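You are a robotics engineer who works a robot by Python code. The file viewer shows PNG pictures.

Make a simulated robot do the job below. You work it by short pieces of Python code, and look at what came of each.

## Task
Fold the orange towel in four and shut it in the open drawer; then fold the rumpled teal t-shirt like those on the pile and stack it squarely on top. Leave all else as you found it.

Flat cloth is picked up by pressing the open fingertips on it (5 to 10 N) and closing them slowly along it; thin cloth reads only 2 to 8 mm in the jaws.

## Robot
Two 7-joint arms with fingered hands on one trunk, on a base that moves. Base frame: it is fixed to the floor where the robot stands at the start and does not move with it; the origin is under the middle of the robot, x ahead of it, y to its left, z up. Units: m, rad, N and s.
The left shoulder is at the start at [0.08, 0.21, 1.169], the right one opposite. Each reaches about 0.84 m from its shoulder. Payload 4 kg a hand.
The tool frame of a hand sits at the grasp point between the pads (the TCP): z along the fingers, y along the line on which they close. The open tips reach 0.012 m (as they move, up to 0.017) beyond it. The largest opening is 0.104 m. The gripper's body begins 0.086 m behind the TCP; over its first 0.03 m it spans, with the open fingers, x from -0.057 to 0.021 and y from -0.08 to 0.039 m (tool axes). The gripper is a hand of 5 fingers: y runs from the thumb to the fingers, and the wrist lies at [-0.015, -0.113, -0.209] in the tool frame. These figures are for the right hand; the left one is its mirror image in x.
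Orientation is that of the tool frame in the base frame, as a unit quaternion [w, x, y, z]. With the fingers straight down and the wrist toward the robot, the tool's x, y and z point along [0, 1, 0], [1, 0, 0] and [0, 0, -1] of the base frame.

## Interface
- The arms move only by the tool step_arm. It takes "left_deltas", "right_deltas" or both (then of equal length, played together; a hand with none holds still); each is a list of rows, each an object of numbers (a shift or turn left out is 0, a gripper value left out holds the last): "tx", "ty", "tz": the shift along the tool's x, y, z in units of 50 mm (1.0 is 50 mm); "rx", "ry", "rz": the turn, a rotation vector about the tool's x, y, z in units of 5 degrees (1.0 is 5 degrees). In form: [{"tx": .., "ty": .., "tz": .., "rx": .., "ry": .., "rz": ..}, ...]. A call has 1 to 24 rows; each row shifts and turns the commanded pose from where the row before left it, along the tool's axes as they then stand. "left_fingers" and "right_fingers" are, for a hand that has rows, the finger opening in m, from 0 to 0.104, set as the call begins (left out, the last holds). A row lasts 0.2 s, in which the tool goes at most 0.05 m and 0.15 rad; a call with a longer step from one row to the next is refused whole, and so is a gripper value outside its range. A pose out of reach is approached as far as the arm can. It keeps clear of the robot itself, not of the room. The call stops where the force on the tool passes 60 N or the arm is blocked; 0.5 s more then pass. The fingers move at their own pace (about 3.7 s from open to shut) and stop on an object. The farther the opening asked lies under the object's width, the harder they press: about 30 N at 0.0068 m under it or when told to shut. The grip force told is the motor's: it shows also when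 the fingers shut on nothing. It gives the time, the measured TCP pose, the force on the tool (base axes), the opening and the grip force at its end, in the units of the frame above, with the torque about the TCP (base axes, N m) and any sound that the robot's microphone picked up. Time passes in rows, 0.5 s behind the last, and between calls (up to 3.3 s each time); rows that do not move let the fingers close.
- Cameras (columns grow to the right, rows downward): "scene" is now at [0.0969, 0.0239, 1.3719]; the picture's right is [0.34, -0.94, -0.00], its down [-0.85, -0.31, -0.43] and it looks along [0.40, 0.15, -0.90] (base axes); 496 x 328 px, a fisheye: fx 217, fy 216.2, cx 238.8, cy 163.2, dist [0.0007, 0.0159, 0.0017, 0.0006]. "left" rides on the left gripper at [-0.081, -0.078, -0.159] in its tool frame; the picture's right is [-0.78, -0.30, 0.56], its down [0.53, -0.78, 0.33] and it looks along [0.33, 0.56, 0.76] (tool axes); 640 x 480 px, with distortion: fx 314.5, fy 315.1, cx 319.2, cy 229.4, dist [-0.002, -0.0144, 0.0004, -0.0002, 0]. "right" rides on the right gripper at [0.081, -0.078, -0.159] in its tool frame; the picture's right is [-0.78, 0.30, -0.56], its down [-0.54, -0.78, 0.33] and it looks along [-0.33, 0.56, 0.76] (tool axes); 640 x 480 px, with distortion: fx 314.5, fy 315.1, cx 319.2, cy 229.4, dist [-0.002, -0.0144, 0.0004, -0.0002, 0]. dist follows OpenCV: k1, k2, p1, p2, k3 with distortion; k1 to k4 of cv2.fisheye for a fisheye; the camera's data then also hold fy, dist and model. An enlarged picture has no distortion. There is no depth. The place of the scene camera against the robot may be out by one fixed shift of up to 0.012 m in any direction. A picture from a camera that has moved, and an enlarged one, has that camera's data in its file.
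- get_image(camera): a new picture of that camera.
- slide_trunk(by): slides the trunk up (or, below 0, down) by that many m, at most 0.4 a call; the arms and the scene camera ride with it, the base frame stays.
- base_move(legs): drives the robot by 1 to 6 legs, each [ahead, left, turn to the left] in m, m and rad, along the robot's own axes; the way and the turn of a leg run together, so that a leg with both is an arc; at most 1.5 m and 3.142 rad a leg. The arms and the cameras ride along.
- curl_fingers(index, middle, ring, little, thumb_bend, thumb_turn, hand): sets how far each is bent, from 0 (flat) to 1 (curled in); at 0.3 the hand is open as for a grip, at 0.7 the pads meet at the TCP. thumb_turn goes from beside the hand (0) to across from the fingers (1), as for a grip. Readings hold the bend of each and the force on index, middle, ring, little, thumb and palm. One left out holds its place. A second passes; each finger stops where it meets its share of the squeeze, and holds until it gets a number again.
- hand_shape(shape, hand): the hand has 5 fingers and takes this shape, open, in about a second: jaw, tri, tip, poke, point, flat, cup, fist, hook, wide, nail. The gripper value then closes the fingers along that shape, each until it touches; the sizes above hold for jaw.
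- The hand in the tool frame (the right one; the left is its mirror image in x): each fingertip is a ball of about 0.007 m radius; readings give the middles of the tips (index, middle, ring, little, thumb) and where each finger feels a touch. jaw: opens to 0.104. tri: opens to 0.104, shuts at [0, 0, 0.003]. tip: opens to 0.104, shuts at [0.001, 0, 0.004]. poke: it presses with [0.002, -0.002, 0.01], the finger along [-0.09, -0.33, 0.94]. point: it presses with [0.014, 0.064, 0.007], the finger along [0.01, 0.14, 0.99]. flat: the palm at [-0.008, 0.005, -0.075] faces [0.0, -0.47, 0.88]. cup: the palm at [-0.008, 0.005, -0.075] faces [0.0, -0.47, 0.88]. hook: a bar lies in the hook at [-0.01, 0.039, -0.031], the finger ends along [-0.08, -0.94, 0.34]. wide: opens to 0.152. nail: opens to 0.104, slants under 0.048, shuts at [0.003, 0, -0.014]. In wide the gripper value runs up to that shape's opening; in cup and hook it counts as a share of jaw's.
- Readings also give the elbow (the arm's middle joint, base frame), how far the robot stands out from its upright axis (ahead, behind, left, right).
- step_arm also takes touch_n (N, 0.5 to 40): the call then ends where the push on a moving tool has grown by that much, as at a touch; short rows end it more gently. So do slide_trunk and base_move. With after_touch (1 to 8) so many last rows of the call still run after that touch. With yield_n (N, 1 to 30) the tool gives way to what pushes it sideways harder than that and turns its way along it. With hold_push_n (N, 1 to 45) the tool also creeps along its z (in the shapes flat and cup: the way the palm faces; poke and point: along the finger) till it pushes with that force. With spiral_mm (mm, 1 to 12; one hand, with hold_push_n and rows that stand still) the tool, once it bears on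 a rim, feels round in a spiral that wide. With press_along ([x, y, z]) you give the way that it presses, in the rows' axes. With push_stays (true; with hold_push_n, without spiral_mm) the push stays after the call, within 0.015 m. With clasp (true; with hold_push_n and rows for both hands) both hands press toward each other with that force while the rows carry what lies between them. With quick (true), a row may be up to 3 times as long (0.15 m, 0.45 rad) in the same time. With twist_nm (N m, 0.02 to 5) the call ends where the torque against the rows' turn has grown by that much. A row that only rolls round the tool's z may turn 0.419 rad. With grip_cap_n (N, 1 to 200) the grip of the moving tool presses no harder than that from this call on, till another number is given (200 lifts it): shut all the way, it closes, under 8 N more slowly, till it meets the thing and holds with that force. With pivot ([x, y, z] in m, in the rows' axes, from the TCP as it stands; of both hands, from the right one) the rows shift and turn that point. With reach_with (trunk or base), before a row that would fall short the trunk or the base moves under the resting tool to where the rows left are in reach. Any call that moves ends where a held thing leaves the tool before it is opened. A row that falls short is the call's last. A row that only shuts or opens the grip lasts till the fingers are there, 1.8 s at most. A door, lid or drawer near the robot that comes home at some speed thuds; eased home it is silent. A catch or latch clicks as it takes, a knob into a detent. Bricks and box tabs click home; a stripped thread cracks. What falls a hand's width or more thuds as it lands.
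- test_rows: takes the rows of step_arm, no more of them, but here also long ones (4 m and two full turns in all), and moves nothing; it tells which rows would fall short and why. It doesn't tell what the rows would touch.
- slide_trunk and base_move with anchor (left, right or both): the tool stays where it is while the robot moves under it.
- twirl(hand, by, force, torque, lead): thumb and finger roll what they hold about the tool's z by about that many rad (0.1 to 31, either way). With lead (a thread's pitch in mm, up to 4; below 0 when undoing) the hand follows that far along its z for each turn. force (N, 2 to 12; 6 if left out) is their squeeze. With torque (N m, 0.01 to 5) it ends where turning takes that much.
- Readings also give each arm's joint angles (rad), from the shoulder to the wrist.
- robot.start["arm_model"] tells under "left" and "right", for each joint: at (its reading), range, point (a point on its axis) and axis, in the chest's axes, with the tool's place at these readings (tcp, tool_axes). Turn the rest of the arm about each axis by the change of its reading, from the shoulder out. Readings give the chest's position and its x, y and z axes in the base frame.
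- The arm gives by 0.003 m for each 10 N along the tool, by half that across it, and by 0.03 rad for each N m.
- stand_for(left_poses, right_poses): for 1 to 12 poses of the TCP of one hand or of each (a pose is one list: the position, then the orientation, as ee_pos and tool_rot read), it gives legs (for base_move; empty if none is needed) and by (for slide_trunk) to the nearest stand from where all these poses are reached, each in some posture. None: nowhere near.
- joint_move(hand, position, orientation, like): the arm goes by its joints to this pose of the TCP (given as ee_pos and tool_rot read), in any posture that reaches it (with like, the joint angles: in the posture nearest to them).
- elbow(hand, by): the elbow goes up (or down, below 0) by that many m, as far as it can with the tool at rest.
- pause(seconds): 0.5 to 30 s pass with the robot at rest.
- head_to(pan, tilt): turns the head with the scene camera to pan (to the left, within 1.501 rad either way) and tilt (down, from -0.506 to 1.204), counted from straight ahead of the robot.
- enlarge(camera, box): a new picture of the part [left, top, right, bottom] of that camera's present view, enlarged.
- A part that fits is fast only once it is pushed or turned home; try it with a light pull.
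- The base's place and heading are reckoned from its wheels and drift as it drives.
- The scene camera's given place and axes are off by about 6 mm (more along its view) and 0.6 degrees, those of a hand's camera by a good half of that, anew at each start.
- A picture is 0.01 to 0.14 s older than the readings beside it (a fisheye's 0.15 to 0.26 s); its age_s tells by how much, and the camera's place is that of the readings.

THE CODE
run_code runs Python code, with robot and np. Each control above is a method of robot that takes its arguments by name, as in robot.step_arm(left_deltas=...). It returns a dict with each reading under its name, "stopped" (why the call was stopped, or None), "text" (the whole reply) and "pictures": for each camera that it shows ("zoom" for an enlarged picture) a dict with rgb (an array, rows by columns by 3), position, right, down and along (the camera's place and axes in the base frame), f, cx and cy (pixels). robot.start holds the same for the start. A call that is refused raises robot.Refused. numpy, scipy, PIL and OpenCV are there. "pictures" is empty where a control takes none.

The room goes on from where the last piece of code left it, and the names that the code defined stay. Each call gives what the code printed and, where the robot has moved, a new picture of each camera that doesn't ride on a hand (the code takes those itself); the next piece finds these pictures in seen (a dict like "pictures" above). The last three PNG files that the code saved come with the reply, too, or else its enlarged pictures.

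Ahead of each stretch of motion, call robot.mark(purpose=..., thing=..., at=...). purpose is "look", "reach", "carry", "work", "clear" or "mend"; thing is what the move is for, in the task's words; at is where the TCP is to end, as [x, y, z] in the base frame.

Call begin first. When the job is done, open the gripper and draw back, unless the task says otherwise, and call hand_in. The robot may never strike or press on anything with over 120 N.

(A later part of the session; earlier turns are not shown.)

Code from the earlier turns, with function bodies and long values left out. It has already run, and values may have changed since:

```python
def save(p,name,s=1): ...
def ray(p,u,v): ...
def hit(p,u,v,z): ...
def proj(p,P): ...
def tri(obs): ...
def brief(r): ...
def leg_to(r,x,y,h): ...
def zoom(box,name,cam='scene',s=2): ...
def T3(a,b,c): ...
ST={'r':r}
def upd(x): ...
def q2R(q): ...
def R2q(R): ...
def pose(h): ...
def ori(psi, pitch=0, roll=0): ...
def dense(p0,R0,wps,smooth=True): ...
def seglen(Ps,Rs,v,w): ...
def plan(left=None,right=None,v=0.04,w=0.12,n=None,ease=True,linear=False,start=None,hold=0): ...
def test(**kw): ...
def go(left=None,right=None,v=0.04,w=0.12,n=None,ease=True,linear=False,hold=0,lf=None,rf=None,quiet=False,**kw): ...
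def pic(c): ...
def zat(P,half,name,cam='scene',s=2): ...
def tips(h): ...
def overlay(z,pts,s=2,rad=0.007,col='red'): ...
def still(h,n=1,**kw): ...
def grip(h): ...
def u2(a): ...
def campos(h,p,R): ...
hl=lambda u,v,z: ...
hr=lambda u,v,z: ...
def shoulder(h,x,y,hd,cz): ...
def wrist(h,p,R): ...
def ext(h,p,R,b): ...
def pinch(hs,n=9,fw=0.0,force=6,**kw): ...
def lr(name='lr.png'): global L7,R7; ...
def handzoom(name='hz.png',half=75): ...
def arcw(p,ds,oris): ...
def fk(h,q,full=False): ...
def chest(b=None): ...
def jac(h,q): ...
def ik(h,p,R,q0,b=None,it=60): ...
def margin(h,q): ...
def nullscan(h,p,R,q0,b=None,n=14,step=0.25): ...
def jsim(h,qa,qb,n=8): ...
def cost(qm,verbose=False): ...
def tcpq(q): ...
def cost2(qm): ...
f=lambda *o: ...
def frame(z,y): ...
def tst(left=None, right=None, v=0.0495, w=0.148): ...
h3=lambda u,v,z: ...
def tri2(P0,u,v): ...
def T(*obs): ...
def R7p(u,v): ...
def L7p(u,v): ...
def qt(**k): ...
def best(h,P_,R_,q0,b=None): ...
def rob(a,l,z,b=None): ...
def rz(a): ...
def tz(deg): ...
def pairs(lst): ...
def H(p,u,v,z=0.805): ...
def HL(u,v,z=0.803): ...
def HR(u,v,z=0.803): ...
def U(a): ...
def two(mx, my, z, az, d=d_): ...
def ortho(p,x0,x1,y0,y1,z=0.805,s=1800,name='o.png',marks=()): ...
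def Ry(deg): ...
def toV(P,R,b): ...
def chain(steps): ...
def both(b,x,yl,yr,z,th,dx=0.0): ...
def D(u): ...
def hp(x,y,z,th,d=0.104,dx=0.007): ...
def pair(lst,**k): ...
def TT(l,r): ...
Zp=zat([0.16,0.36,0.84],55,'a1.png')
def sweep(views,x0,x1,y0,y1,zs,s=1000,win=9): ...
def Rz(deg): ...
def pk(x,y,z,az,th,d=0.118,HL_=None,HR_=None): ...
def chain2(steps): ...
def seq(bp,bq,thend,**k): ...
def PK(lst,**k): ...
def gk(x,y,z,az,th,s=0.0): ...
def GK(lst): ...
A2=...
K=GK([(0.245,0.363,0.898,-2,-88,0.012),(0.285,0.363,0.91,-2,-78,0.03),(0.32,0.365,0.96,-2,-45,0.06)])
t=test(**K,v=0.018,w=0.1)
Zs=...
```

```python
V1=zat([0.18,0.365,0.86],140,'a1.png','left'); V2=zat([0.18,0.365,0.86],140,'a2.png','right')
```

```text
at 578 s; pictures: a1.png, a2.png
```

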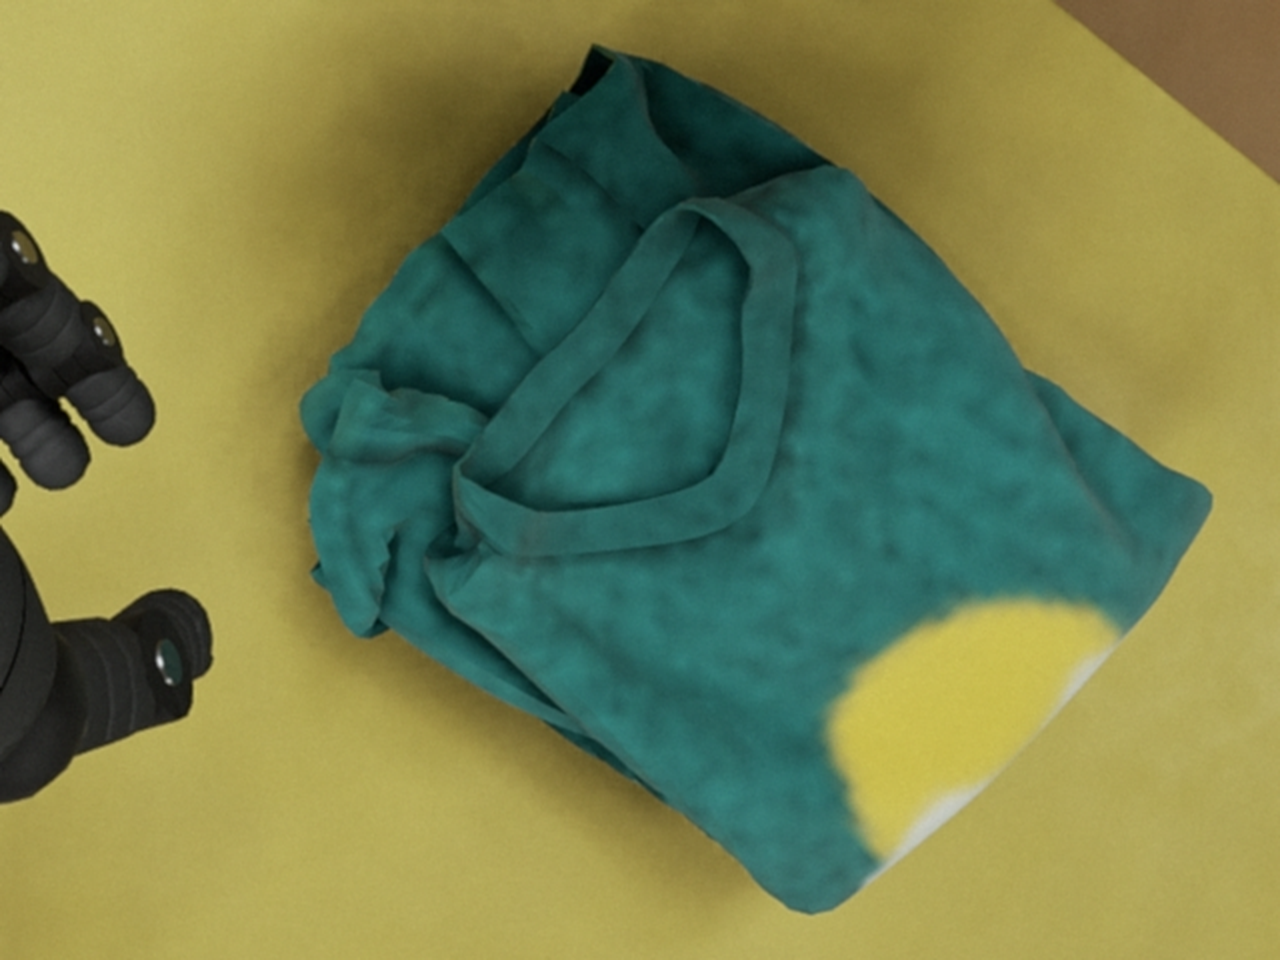

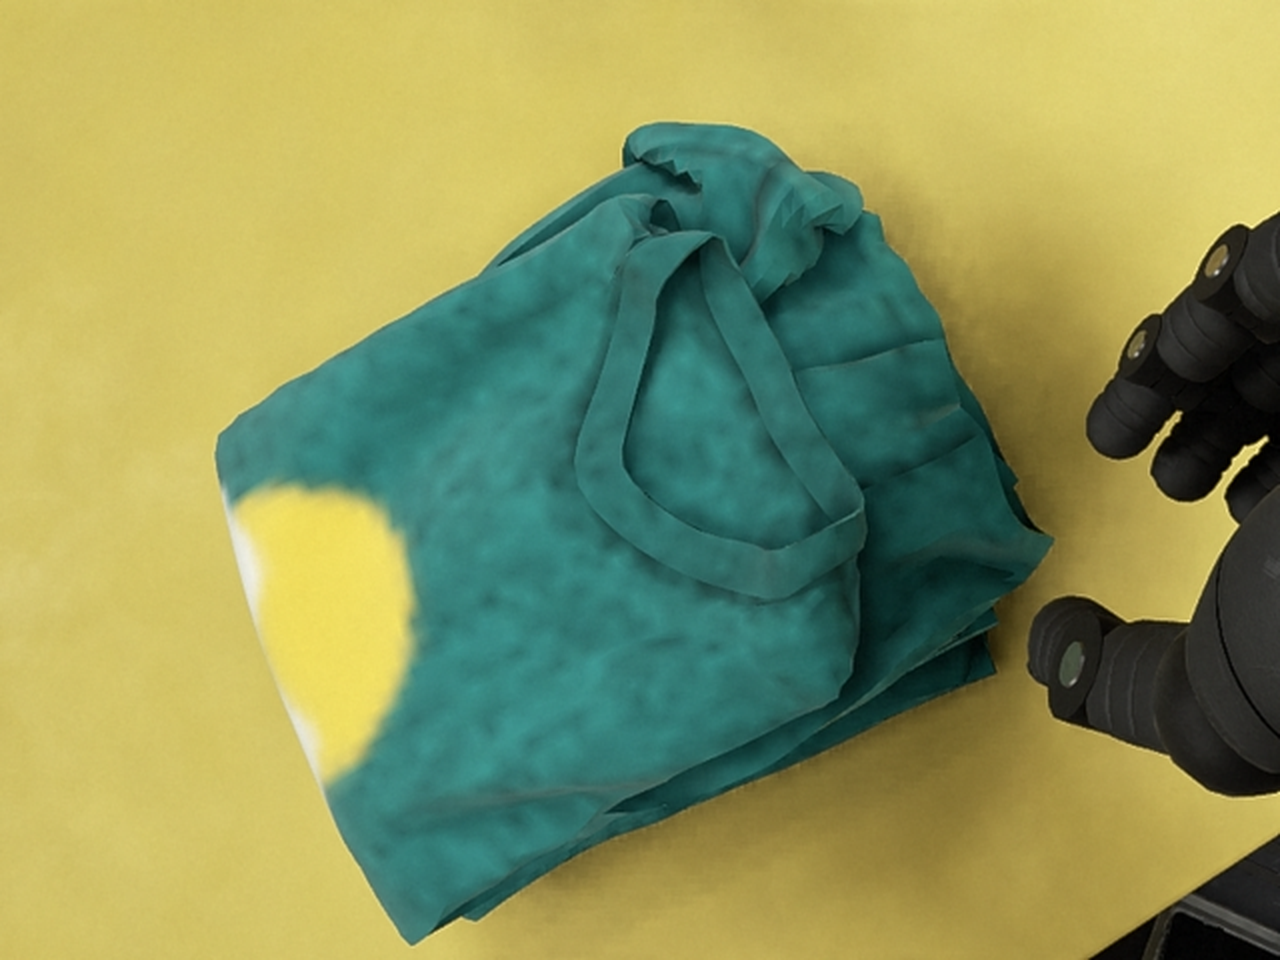

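```python
r=robot.get_image(camera='scene')
print(r['text'][:1500])
```

```text
taken
at 578 s; pictures: none, as the robot has not moved
```

```python
print(r.keys())
Zs=zat([0.16,0.365,0.86],45,'z_pile.png')
lr()
for h in ['left','right']:
    print(h,pose(h))
```

```text
dict_keys(['stopped', 'text', 'taken', 'pictures'])
left (array([0.3226, 0.4536, 0.9599]), array([[ 0.23030302,  0.65729882, -0.71757841],
       [ 0.92957313, -0.36671821, -0.03757073],
       [-0.28784427, -0.65838896, -0.69546363]]))
right (array([0.3173, 0.2758, 0.9579]), array([[-0.37926105,  0.60506582, -0.70004029],
       [ 0.77875181,  0.61731502,  0.11165927],
       [ 0.49970659, -0.50280963, -0.70531965]]))
at 578 s; pictures: z_pile.png, lr.png
```

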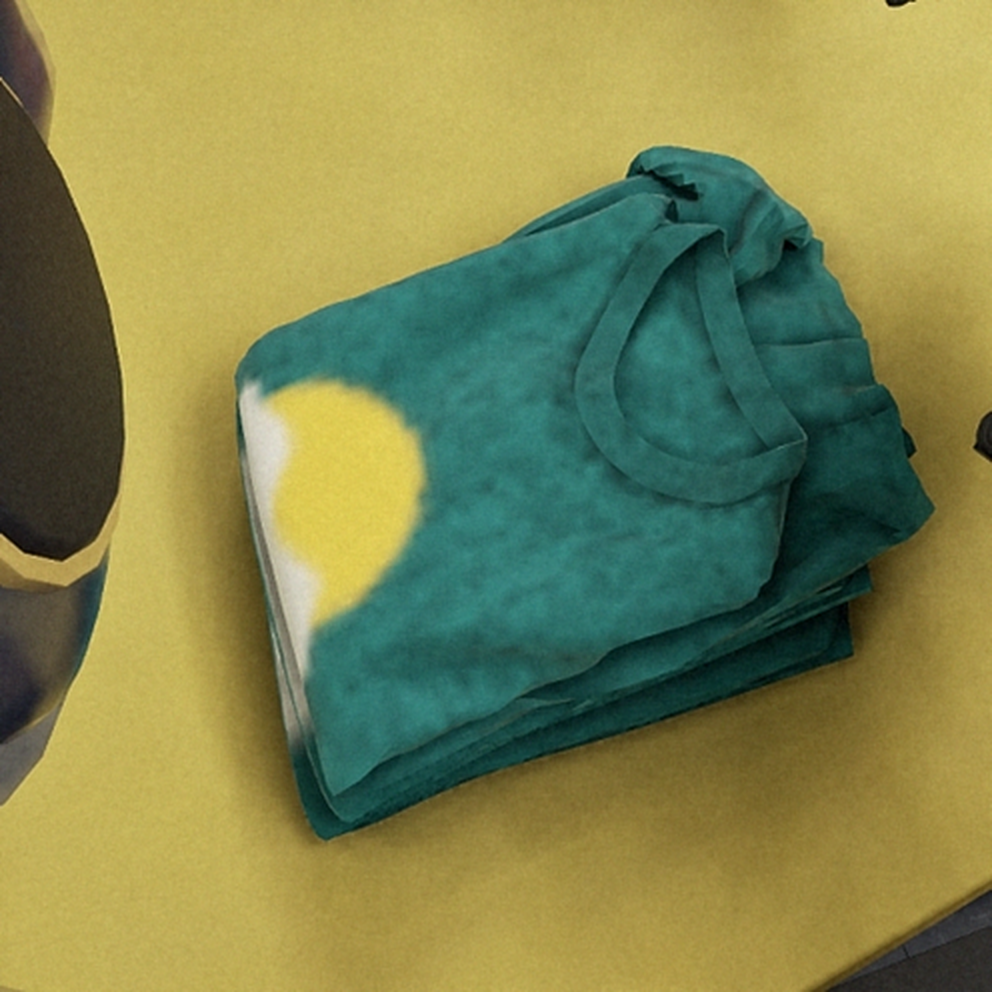

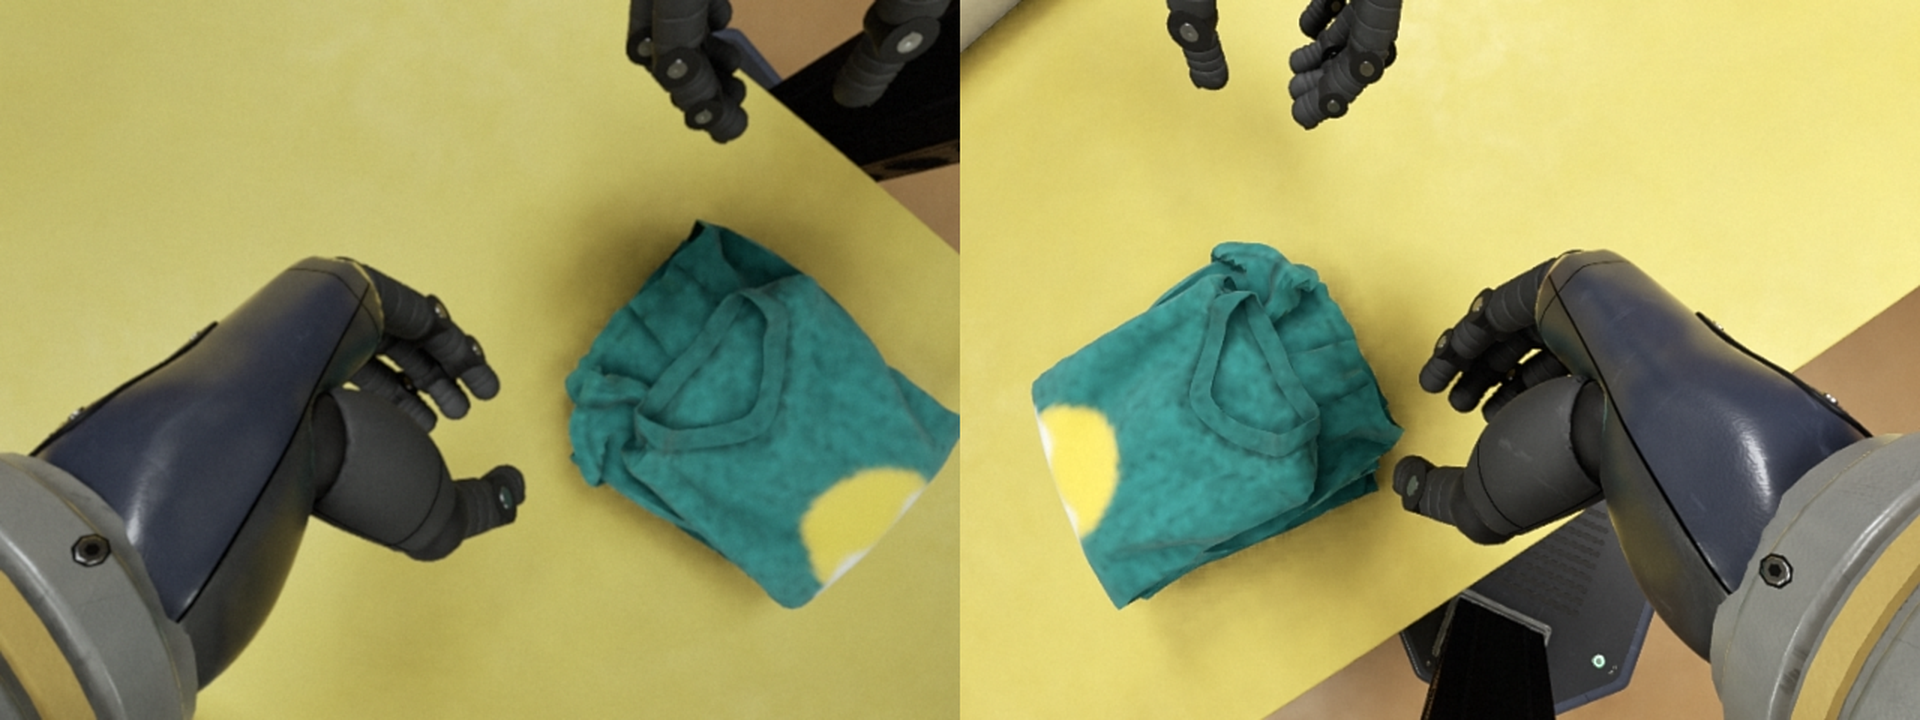

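```python
print(V1['rgb'].shape,V2['rgb'].shape)
from PIL import Image
Image.fromarray(V1['rgb']).resize((V1['rgb'].shape[1]*2,V1['rgb'].shape[0]*2),Image.LANCZOS).save('v1.png')
Image.fromarray(V2['rgb']).resize((V2['rgb'].shape[1]*2,V2['rgb'].shape[0]*2),Image.LANCZOS).save('v2.png')
pts={'farcollar':((458,470),(715,235)),'nearcollar':((692,200),(863,505)),'nearsh':((838,168),(840,695)),'farsh':((428,560),(660,198)),'nearhem':((597,45),(1053,540)),'foldfar':((810,912),(218,440)),'foldnear':((1212,497),(413,943))}
for k,(a,b) in pts.items():
    print(k,T((V1,a[0]/2,a[1]/2),(V2,b[0]/2,b[1]/2)))
```

```text
(480, 640, 3) (480, 640, 3)
farcollar (array([0.3136, 0.3838, 1.0377]), [0.0439, 0.0439])
nearcollar (array([0.3132, 0.3638, 1.033 ]), [0.043, 0.043])
nearsh (array([0.3075, 0.3547, 1.0313]), [0.0438, 0.0438])
farsh (array([0.3116, 0.3882, 1.038 ]), [0.0442, 0.0442])
nearhem (array([0.3221, 0.3591, 1.0319]), [0.0445, 0.0445])
foldfar (array([0.2779, 0.3899, 1.0304]), [0.0441, 0.0441])
foldnear (array([0.2756, 0.3531, 1.0267]), [0.0424, 0.0424])
at 578 s; pictures: v1.png, v2.png
```

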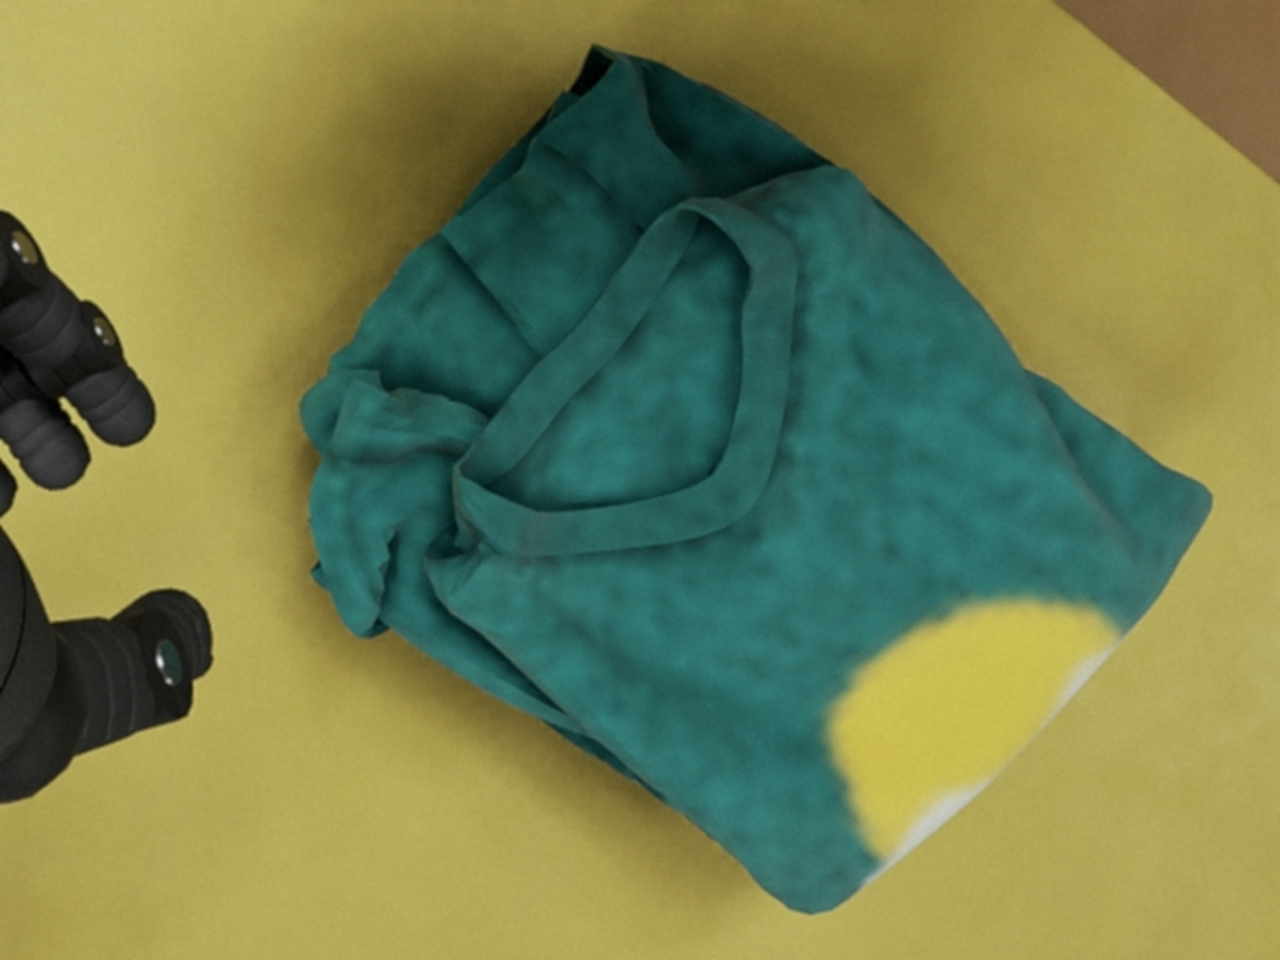

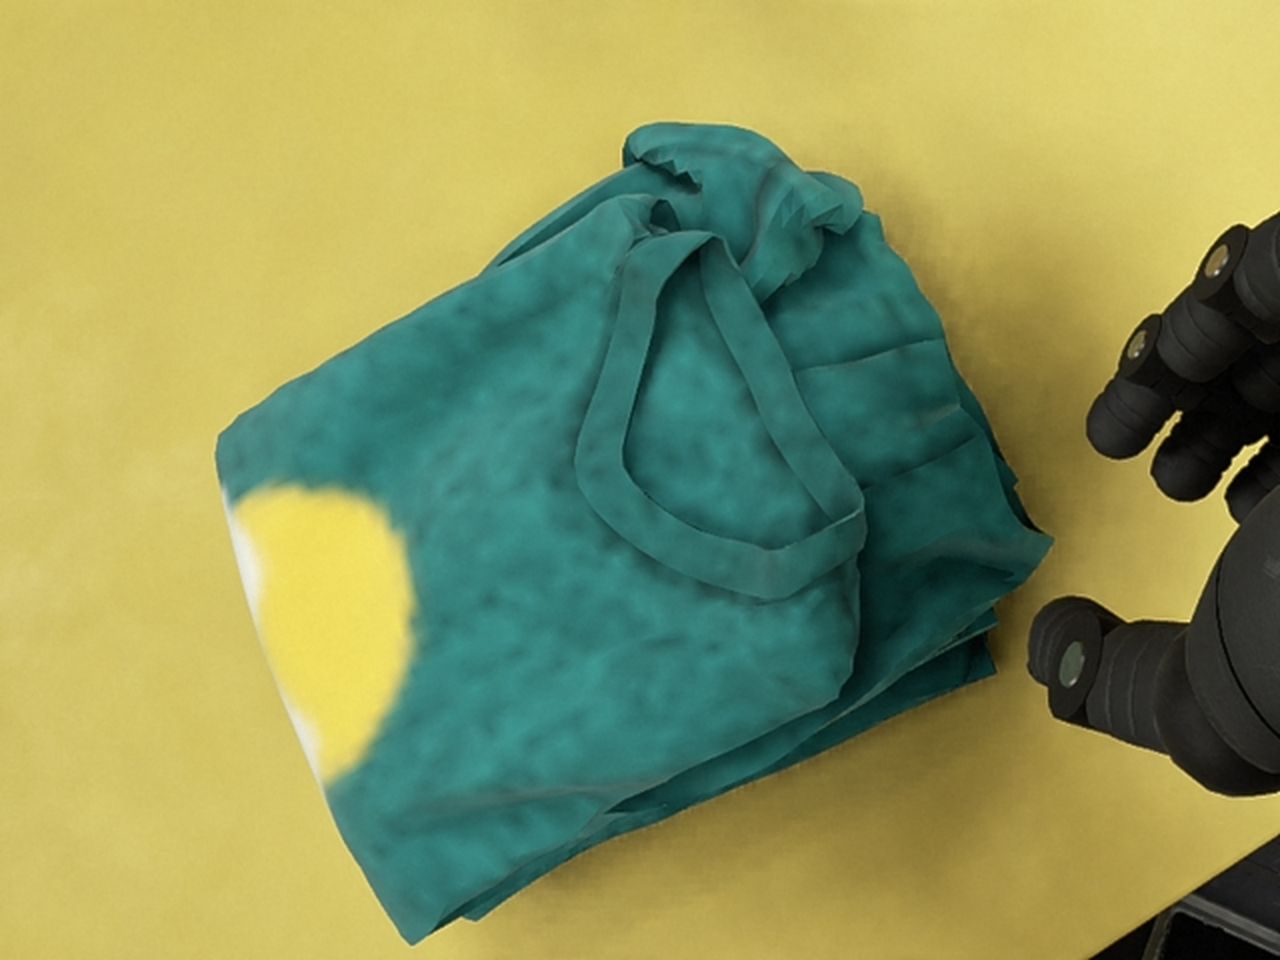

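```python
print({k:v for k,v in V1.items() if k!='rgb'})
for k,(a,b) in pts.items():
    print(k,T((V1,a[0],a[1]),(V2,b[0],b[1])))
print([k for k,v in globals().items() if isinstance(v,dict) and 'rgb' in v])
```

```text
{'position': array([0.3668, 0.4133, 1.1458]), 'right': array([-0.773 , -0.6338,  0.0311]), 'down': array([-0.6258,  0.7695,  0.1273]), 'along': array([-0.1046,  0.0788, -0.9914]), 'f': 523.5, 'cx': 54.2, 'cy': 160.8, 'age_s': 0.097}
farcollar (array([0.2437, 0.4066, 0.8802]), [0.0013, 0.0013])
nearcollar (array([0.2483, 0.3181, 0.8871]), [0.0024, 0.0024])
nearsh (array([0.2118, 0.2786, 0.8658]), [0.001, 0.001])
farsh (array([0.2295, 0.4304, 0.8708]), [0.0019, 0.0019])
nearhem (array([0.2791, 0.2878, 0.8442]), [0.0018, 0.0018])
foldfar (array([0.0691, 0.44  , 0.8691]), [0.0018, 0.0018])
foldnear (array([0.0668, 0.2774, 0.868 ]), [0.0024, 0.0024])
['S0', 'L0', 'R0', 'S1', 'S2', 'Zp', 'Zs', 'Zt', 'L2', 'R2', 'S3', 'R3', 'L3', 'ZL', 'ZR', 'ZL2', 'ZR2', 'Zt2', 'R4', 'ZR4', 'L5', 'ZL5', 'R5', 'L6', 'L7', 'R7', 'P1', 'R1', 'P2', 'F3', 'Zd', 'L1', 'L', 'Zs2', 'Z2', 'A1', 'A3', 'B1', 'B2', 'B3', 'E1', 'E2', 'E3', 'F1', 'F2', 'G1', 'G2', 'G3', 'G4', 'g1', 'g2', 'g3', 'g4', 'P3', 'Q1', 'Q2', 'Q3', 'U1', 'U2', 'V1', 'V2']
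at 578 s; pictures: none, as the robot has not moved
```

```python
ortho(Zp,-0.02,0.33,0.22,0.52,z=0.838,s=2400,name='o_pile0.png')
Zs=zat([0.16,0.365,0.86],45,'z_pile.png')
ortho(Zs,-0.02,0.33,0.22,0.52,z=0.865,s=2400,name='o_pile1.png')
Image.fromarray(Zp['rgb']).resize((Zp['rgb'].shape[1]*2,Zp['rgb'].shape[0]*2),Image.LANCZOS).save('zp0.png')
```

```text
at 578 s; pictures: z_pile.png, o_pile1.png, zp0.png
```

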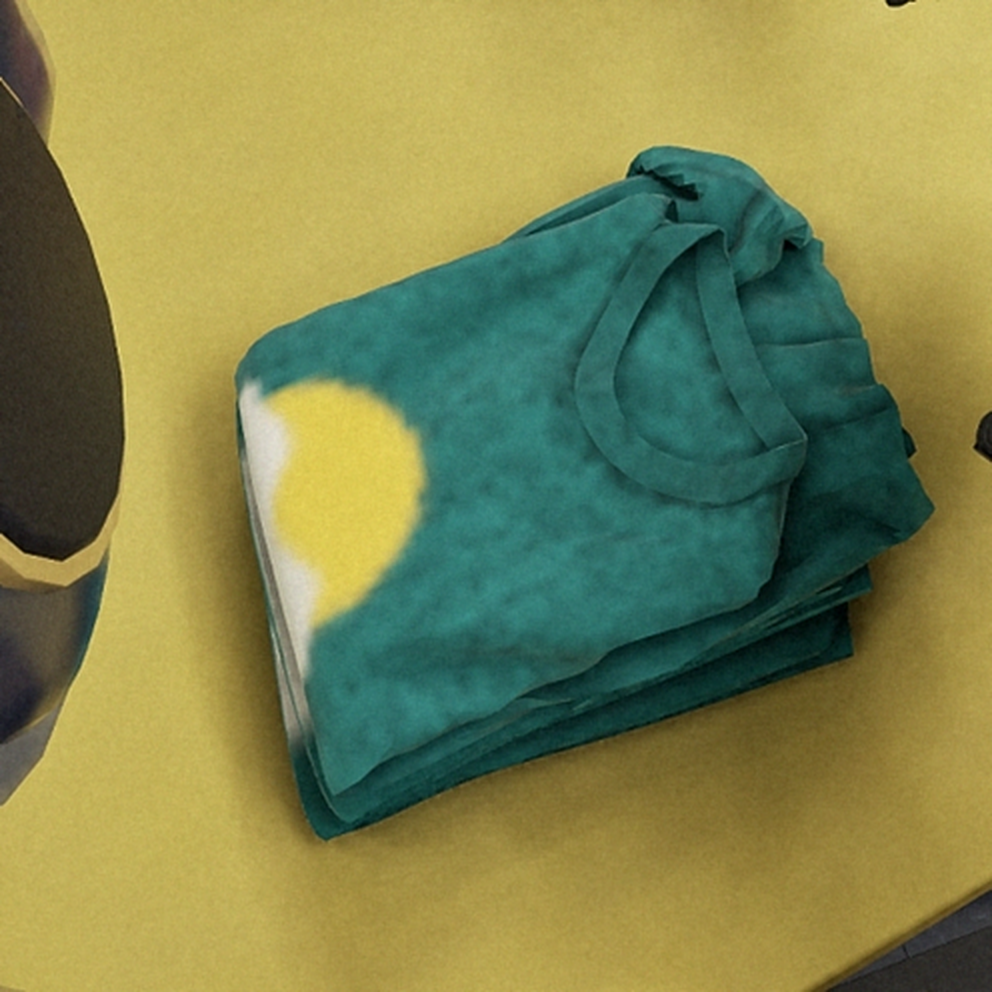

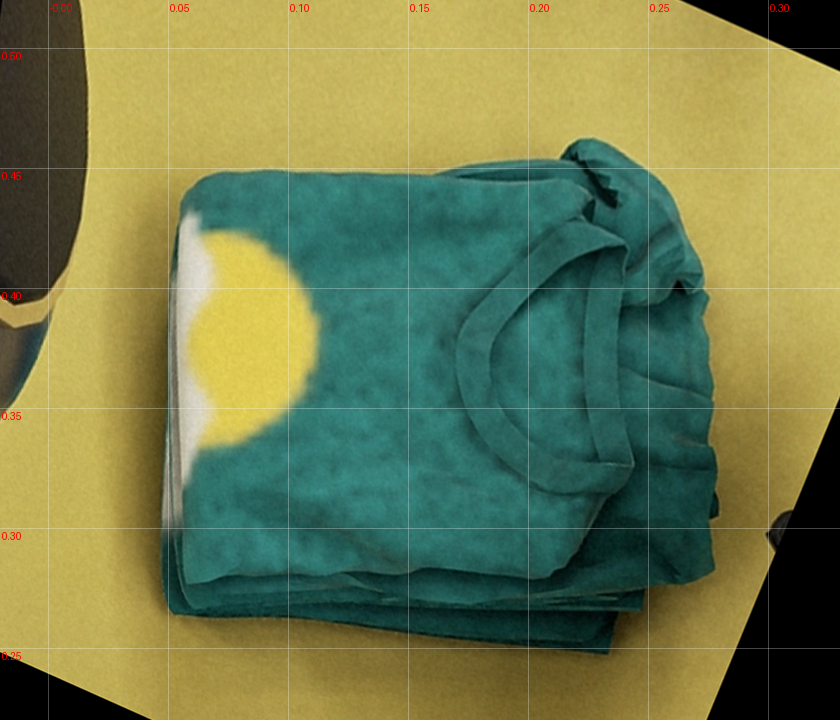

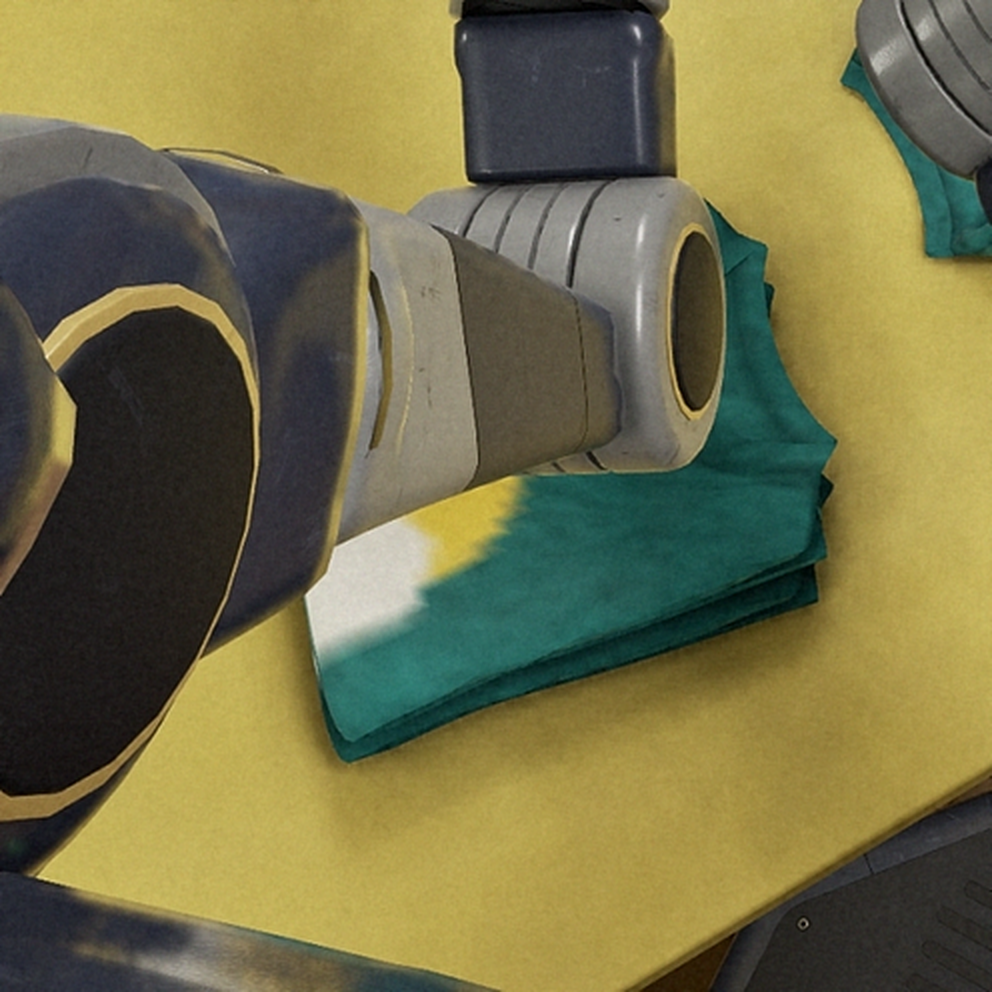

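```python
import cv2
from scipy.ndimage import gaussian_filter, uniform_filter, map_coordinates
def proj_(p,P):
    d=P-np.asarray(p['position'])
    z=d@np.asarray(p['along']); u=d@np.asarray(p['right'])/z*p['f']+p['cx']; v=d@np.asarray(p['down'])/z*p['f']+p['cy']
    return u,v
def rawzoom(cam,box):
    r=robot.enlarge(camera=cam,box=box); return r['pictures']['zoom']
W1=rawzoom('left',[360,130,640,420]); W2=rawzoom('right',[30,140,320,420])
print({k:v for k,v in W1.items() if k!='rgb'},W1['rgb'].shape)
def sweep(A,B,x0,x1,y0,y1,z0,z1,res=0.001,dz=0.001,win=11,off=(0,0)):
    xs=np.arange(x0,x1,res); ys=np.arange(y1,y0,-res); X,Y=np.meshgrid(xs,ys)
    gA=np.log(cv2.cvtColor(A['rgb'],cv2.COLOR_RGB2GRAY).astype(float)+5); gB=np.log(cv2.cvtColor(B['rgb'],cv2.COLOR_RGB2GRAY).astype(float)+5)
    gA=gaussian_filter(gA,1.0)-gaussian_filter(gA,8); gB=gaussian_filter(gB,1.0)-gaussian_filter(gB,8)
    zs=np.arange(z0,z1,dz); C=[]
    for z in zs:
        P=np.stack([X,Y,np.full_like(X,z)],-1)
        u,v=proj_(A,P); a=map_coordinates(gA,[v,u],order=1)
        u,v=proj_(B,P+np.array([off[0],off[1],0])); b=map_coordinates(gB,[v,u],order=1)
        f=lambda q:gaussian_filter(q,win/3)
        ma,mb=f(a),f(b)
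        C.append((f(a*b)-ma*mb)/np.sqrt(np.maximum((f(a*a)-ma**2)*(f(b*b)-mb**2),1e-12)))
    C=np.array(C); return xs,ys,zs,C
best=None
for ox in [-0.004,-0.003,-0.002,0,0.002,0.003,0.004]:
    xs,ys,zs,C=sweep(W1,W2,0.08,0.22,0.30,0.42,0.85,0.90,res=0.0015,dz=0.002,off=(ox,0))
    print(ox,C.max(0).mean().round(3))
```

```text
{'position': array([0.3668, 0.4133, 1.1458]), 'right': array([-0.773 , -0.6338,  0.0311]), 'down': array([-0.6258,  0.7695,  0.1273]), 'along': array([-0.1046,  0.0788, -0.9914]), 'f': 505.0, 'cx': 71.3, 'cy': 163.3, 'age_s': 0.097} (480, 640, 3)
-0.004 0.41
-0.003 0.434
-0.002 0.456
0 0.517
0.002 0.686
0.003 0.788
0.004 0.866
at 578 s; pictures: 1212_zoom.png, 1213_zoom.png
```

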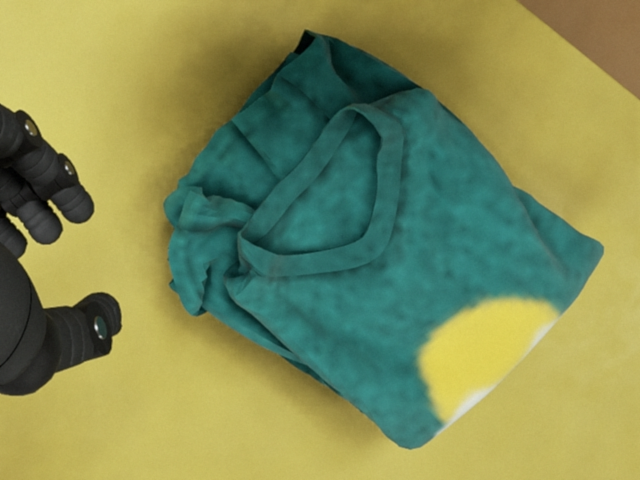

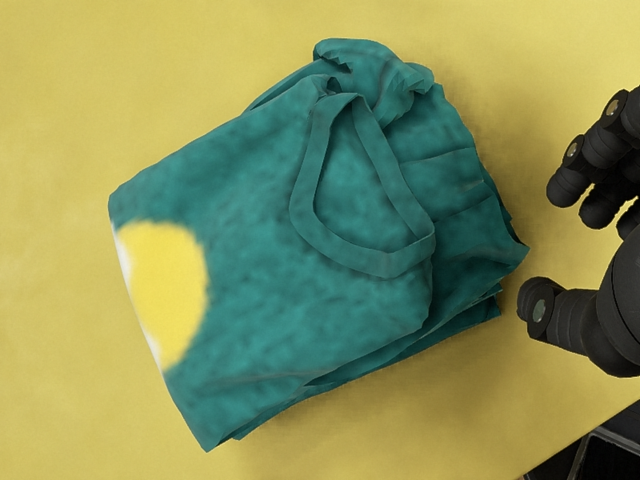

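```python
for ox in [0.004,0.0045,0.005,0.006]:
    xs,ys,zs,C=sweep(W1,W2,0.08,0.22,0.30,0.42,0.85,0.90,res=0.0015,dz=0.002,off=(ox,0))
    print(ox,C.max(0).mean().round(3))
xs,ys,zs,C=sweep(W1,W2,0.03,0.30,0.25,0.48,0.80,0.905,res=0.001,dz=0.001,win=10,off=(0.0045,0))
Zm=zs[C.argmax(0)]; Q=C.max(0)
import colorsys
img=cv2.applyColorMap(np.clip((Zm-0.82)/0.08*255,0,255).astype(np.uint8),cv2.COLORMAP_JET)[:,:,::-1].copy()
img[Q<0.55]=0
img=cv2.resize(img,None,fx=4,fy=4,interpolation=cv2.INTER_NEAREST)
for x in np.arange(0.05,0.30,0.02):
    for y in np.arange(0.27,0.47,0.02):
        i=int(round((0.48-y)/0.001)); j=int(round((x-0.03)/0.001))
        cv2.putText(img,'%d'%round(np.median(Zm[i-1:i+2,j-1:j+2])*1000),(j*4-15,i*4+5),cv2.FONT_HERSHEY_SIMPLEX,0.5,(255,255,255) if Q[i,j]<0.55 else (0,0,0),1,cv2.LINE_AA)
for x in np.arange(0.05,0.30,0.02): cv2.putText(img,'%.2f'%x,(int((x-0.03)*4000)-15,15),cv2.FONT_HERSHEY_SIMPLEX,0.5,(255,255,255),1)
for y in np.arange(0.27,0.47,0.02): cv2.putText(img,'%.2f'%y,(0,int((0.48-y)*4000)+5),cv2.FONT_HERSHEY_SIMPLEX,0.5,(255,255,255),1)
Image.fromarray(img).save('hm.png')
X,Y=np.meshgrid(xs,ys); u,v=proj_(W2,np.stack([X+0.0045,Y,Zm],-1))
tex=np.stack([map_coordinates(W2['rgb'][:,:,c].astype(float),[v,u],order=1) for c in range(3)],-1).astype(np.uint8)
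Image.fromarray(cv2.resize(tex,None,fx=4,fy=4,interpolation=cv2.INTER_CUBIC)).save('hm_tex.png')
```

```text
0.004 0.866
0.0045 0.885
0.005 0.886
0.006 0.835
at 578 s; pictures: hm.png, hm_tex.png
```

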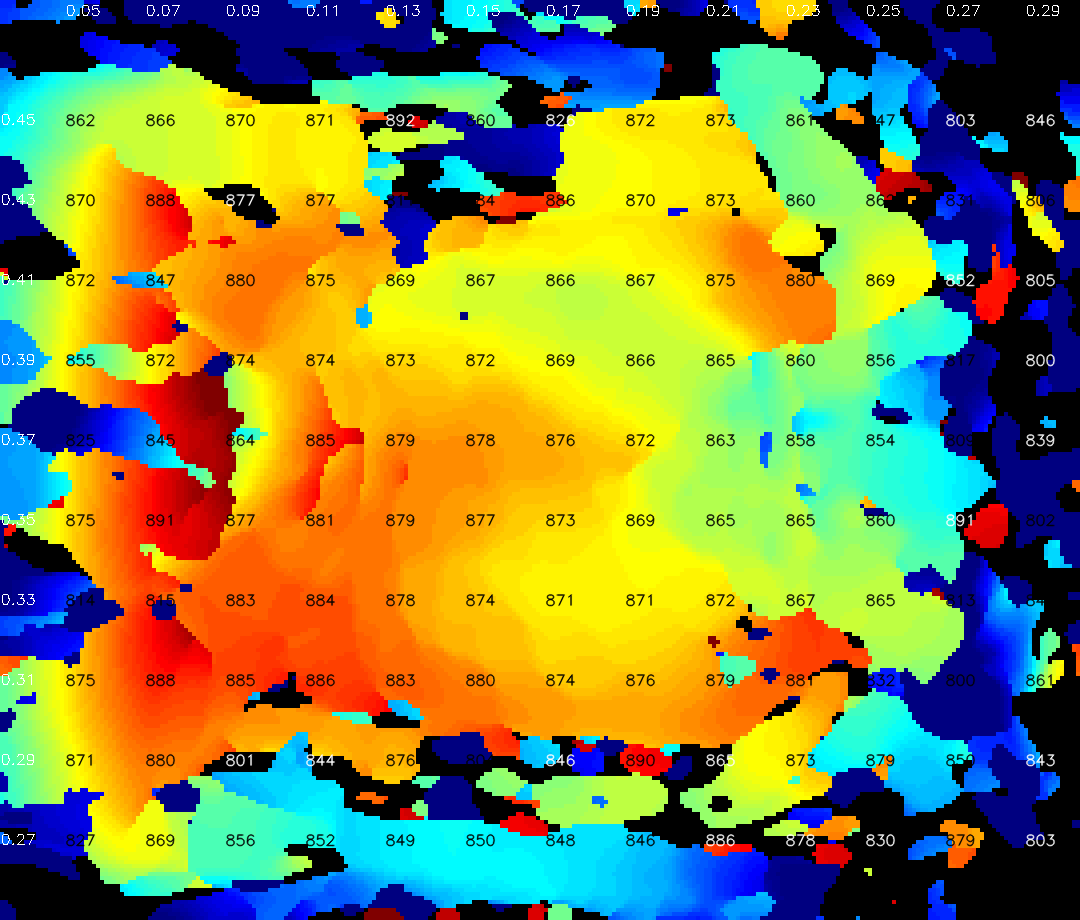

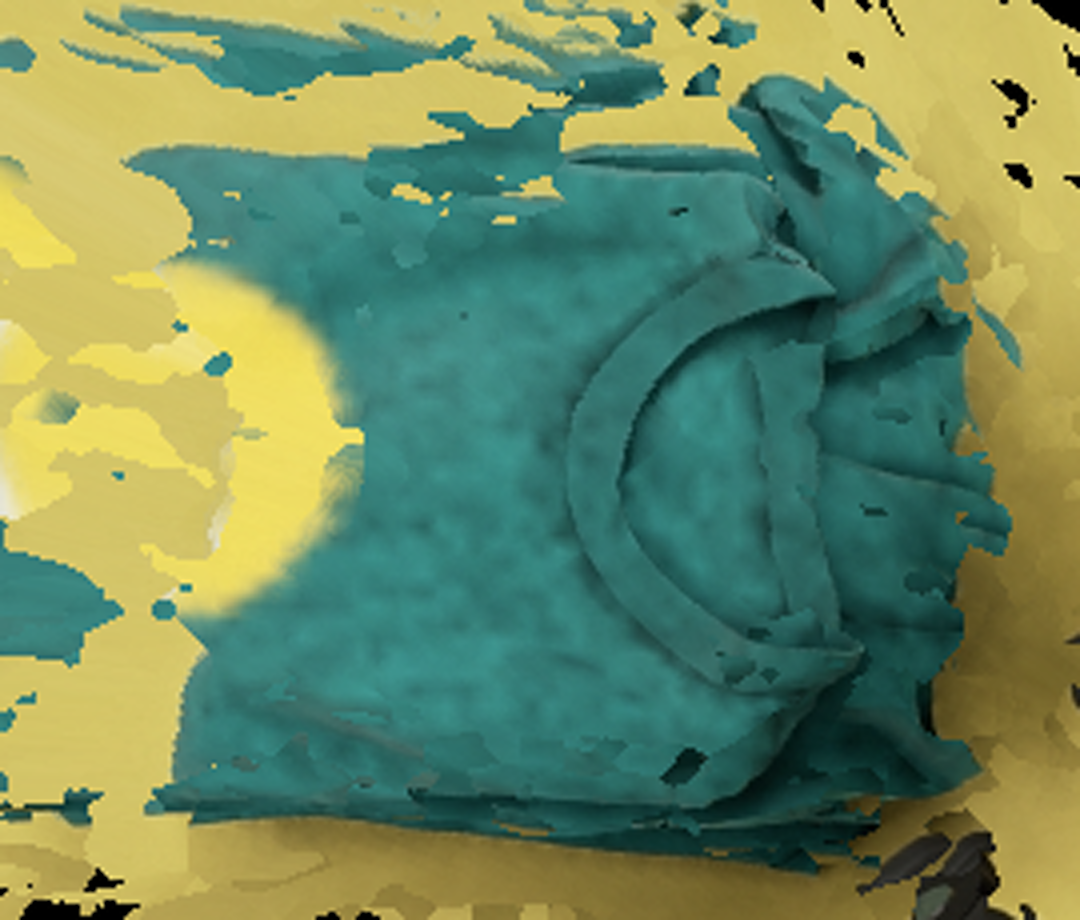

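```python
np.set_printoptions(precision=4,suppress=True)
for az in [0,90,-90,180]:
    g=gk(0.32,0.365,0.959,az,-45,0.06)
    print(az,g)
print(tips('left')); print(tips('right'))
print(ST['r']['text'][:2500])
```

```text
0 (array([0.3201, 0.4535, 0.959 ]), array([[ 0.1931,  0.6715, -0.7154],
       [ 0.9375, -0.3413, -0.0673],
       [-0.2894, -0.6577, -0.6955]]), array([0.3199, 0.2765, 0.959 ]), array([[-0.4067,  0.584 , -0.7026],
       [ 0.764 ,  0.639 ,  0.089 ],
       [ 0.5009, -0.5006, -0.706 ]]))
90 (array([0.2315, 0.3651, 0.959 ]), array([[-0.9375,  0.3413,  0.0673],
       [ 0.1931,  0.6715, -0.7154],
       [-0.2894, -0.6577, -0.6955]]), array([0.4085, 0.3649, 0.959 ]), array([[-0.764 , -0.639 , -0.089 ],
       [-0.4067,  0.584 , -0.7026],
       [ 0.5009, -0.5006, -0.706 ]]))
-90 (array([0.4085, 0.3649, 0.959 ]), array([[ 0.9375, -0.3413, -0.0673],
       [-0.1931, -0.6715,  0.7154],
       [-0.2894, -0.6577, -0.6955]]), array([0.2315, 0.3651, 0.959 ]), array([[ 0.764 ,  0.639 ,  0.089 ],
       [ 0.4067, -0.584 ,  0.7026],
       [ 0.5009, -0.5006, -0.706 ]]))
180 (array([0.3199, 0.2765, 0.959 ]), array([[-0.1931, -0.6715,  0.7154],
       [-0.9375,  0.3413,  0.0673],
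       [-0.2894, -0.6577, -0.6955]]), array([0.3201, 0.4535, 0.959 ]), array([[ 0.4067, -0.584 ,  0.7026],
       [-0.764 , -0.639 , -0.089 ],
       [ 0.5009, -0.5006, -0.706 ]]))
[[0.3327 0.4404 0.9443]
 [0.3368 0.4558 0.9394]
 [0.3434 0.471  0.9378]
 [0.3566 0.4854 0.9403]
 [0.3057 0.4607 0.9728]]
[[0.3246 0.2936 0.9472]
 [0.3315 0.2806 0.9386]
 [0.3403 0.2685 0.9333]
 [0.3561 0.2564 0.9334]
 [0.3022 0.2629 0.9668]]
t: 578.5
left_ee_pos: [0.3226, 0.4536, 0.9599]
left_tool_rot: [-0.205, 0.757, 0.524, -0.332]
left_ft_force: [-2.2, -1.0, 1.7]
left_wrist_torque: [0.44, -0.47, -0.45]
left_opening: 0.0294
left_finger_force: 0.1
left_shape: jaw
left_bend: [0.59, 0.59, 0.59, 0.59, 0.59, 1.0]
left_finger forces: [0.0, 0.0, 0.1, 0.1, 0.0, 0.1]
left_fingertips: [[-0.0055, 0.0217, 0.0041], [0.0112, 0.022, 0.004], [0.0273, 0.0218, -0.0002], [0.043, 0.0236, -0.0119], [-0.001, -0.0222, 0.0029]]
left_joint angles: [0.817, 1.176, -1.803, 1.223, 1.471, -1.464, -0.499]
left_elbow: [0.117, 0.478, 1.271]
right_ee_pos: [0.3173, 0.2758, 0.9579]
right_tool_rot: [-0.365, 0.421, 0.822, -0.119]
right_ft_force: [-2.8, 0.7, 0.8]
right_wrist_torque: [-0.21, -0.34, -0.13]
right_opening: 0.0292
right_finger_force: 0.1
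right_shape: jaw
right_bend: [0.6, 0.59, 0.59, 0.59, 0.59, 1.0]
right_finger forces: [0.1, 0.0, 0.1, 0.0, 0.0, 0.1]
right_fingertips: [[0.0058, 0.0208, 0.0044], [-0.0113, 0.0212, 0.0042], [-0.0267, 0.0218, 0.0004], [-0.0421, 0.0238, -0.012], [0.0001, -0.0216, 0.0029]]
right_joint angles: [-0.998, 0.066, 0.162, 1.691, 0.211, -1.279, 1.077]
right_elbow: [0.389, -0.123, 1.081]
left joints allow a turn about the tool's z of: [1.047, -2.793]
right joints allow a turn about the tool's z of: [1.222, -3.491]
trunk travel left (down, up): [-0.756, 0.084]
robot x, y, heading: [0.1951, -0.0157, 0.704]
stands out: [0.56, 0.27, 0.49, 0.3]
chest position: [0.197, -0.0104, 1.3815]
chest axes: [[0.7645, 0.6447, -0.0021], [-0.6447, 0.7645, -0.0011], [0.0009, 0.0022, 1.0]]
head pan, tilt: [0.45, 0.998]
at 578 s; pictures: none, as the robot has not moved
```

```python
def two(pl,pr,th):
    g=gk(0.3,0.365,0.9,0,th,0.0)
    return (np.array(pl),g[1]),(np.array(pr),g[3])
for th in [-45,-52,-58]:
    path=[two((0.285,0.428,0.912),(0.283,0.297,0.909),th),two((0.248,0.419,0.888),(0.246,0.303,0.884),th),two((0.224,0.419,0.880),(0.222,0.303,0.877),th),two((0.258,0.419,0.885),(0.258,0.303,0.882),th)]
    t=test(left=[p[0] for p in path],right=[p[1] for p in path])
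    print(th,t['text'][:600] if isinstance(t,dict) else t)
    (pl,Rl),(pr,Rr)=path[2]
    print(' cams',np.linalg.norm(pl+Rl@np.array([-0.081,-0.078,-0.159])-pr-Rr@np.array([0.081,-0.078,-0.159])))
    print(pl+(Rl@np.array([[-0.0055,0.0217,0.0041],[0.0112,0.022,0.004],[0.0273,0.0218,-0.0002],[0.043,0.0236,-0.0119],[-0.001,-0.0222,0.0029]]).T).T)
    print(pr+(Rr@np.array([[0.0055,0.0217,0.0041],[-0.0112,0.022,0.004],[-0.0273,0.0218,-0.0002],[-0.043,0.0236,-0.0119],[0.001,-0.0222,0.0029]]).T).T)
```

```text
6 rows: every row is in reach
left fingertips at the last pose, as now bent (base frame): [[0.269, 0.405, 0.869], [0.272, 0.421, 0.865], [0.278, 0.436, 0.862], [0.291, 0.451, 0.865], [0.242, 0.425, 0.897]]
right fingertips at the last pose, as now bent (base frame): [[0.265, 0.321, 0.872], [0.272, 0.308, 0.864], [0.282, 0.297, 0.858], [0.298, 0.285, 0.858], [0.243, 0.289, 0.892]]
-45 every row is in reach
left fingertips at the last pose, as now bent (base frame): [[0.269, 0.405, 0.869], [0.272, 0.421, 0.865], [0.278, 0.436, 0.862], [0.291, 0.451, 0.865], [0.242, 0.425, 0.897]]
right fingertips at the last pose, as now bent (base frame): [[0.265, 0.321, 0.872], [0.272, 0.308, 0.864], [0.282, 0.297, 0.858], [0.298, 0.285, 0.858], [0.243, 0.289, 0.892]]
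 cams 0.08087884994060883
[[0.2346 0.4062 0.8645]
 [0.2381 0.4217 0.8595]
 [0.2441 0.4372 0.8579]
 [0.2567 0.4521 0.8603]
 [0.2068 0.4254 0.8929]]
[[0.2296 0.3214 0.866 ]
 [0.2366 0.3089 0.8576]
 [0.246  0.2961 0.8526]
 [0.2616 0.2842 0.852 ]
 [0.2066 0.2898 0.8866]]
6 rows: every row is in reach
left fingertips at the last pose, as now bent (base frame): [[0.267, 0.405, 0.868], [0.269, 0.421, 0.864], [0.275, 0.436, 0.86], [0.289, 0.451, 0.861], [0.243, 0.425, 0.899]]
right fingertips at the last pose, as now bent (base frame): [[0.264, 0.322, 0.872], [0.27, 0.309, 0.862], [0.279, 0.297, 0.855], [0.294, 0.285, 0.853], [0.244, 0.289, 0.893]]
-52 every row is in reach
left fingertips at the last pose, as now bent (base frame): [[0.267, 0.405, 0.868], [0.269, 0.421, 0.864], [0.275, 0.436, 0.86], [0.289, 0.451, 0.861], [0.243, 0.425, 0.899]]
right fingertips at the last pose, as now bent (base frame): [[0.264, 0.322, 0.872], [0.27, 0.309, 0.862], [0.279, 0.297, 0.855], [0.294, 0.285, 0.853], [0.244, 0.289, 0.893]]
 cams 0.08080201451612391
[[0.2326 0.4062 0.8633]
 [0.2355 0.4217 0.8579]
 [0.2412 0.4372 0.8556]
 [0.254  0.4521 0.8565]
 [0.2085 0.4254 0.8949]]
[[0.2282 0.3214 0.8652]
 [0.2341 0.3089 0.8559]
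 [0.2428 0.2961 0.8498]
 [0.2583 0.2842 0.8474]
 [0.2079 0.2898 0.8884]]
7 rows: every row is in reach
left fingertips at the last pose, as now bent (base frame): [[0.265, 0.405, 0.867], [0.267, 0.421, 0.862], [0.273, 0.436, 0.858], [0.286, 0.451, 0.858], [0.245, 0.425, 0.901]]
right fingertips at the last pose, as now bent (base frame): [[0.263, 0.322, 0.871], [0.268, 0.309, 0.861], [0.276, 0.297, 0.853], [0.291, 0.286, 0.85], [0.246, 0.29, 0.895]]
-58 every row is in reach
left fingertips at the last pose, as now bent (base frame): [[0.265, 0.405, 0.867], [0.267, 0.421, 0.862], [0.273, 0.436, 0.858], [0.286, 0.451, 0.858], [0.245, 0.425, 0.901]]
right fingertips at the last pose, as now bent (base frame): [[0.263, 0.322, 0.871], [0.268, 0.309, 0.861], [0.276, 0.297, 0.853], [0.291, 0.286, 0.85], [0.246, 0.29, 0.895]]
 cams 0.08073618254941883
[[0.2308 0.4062 0.8625]
 [0.2331 0.4217 0.8569]
 [0.2386 0.4372 0.854 ]
 [0.2514 0.4521 0.8535]
 [0.2102 0.4254 0.8964]]
[[0.2269 0.3214 0.8646]
 [0.2318 0.3089 0.8548]
 [0.2399 0.2961 0.8478]
 [0.255  0.2842 0.8438]
 [0.2091 0.2898 0.8898]]
at 578 s; pictures: scene
```

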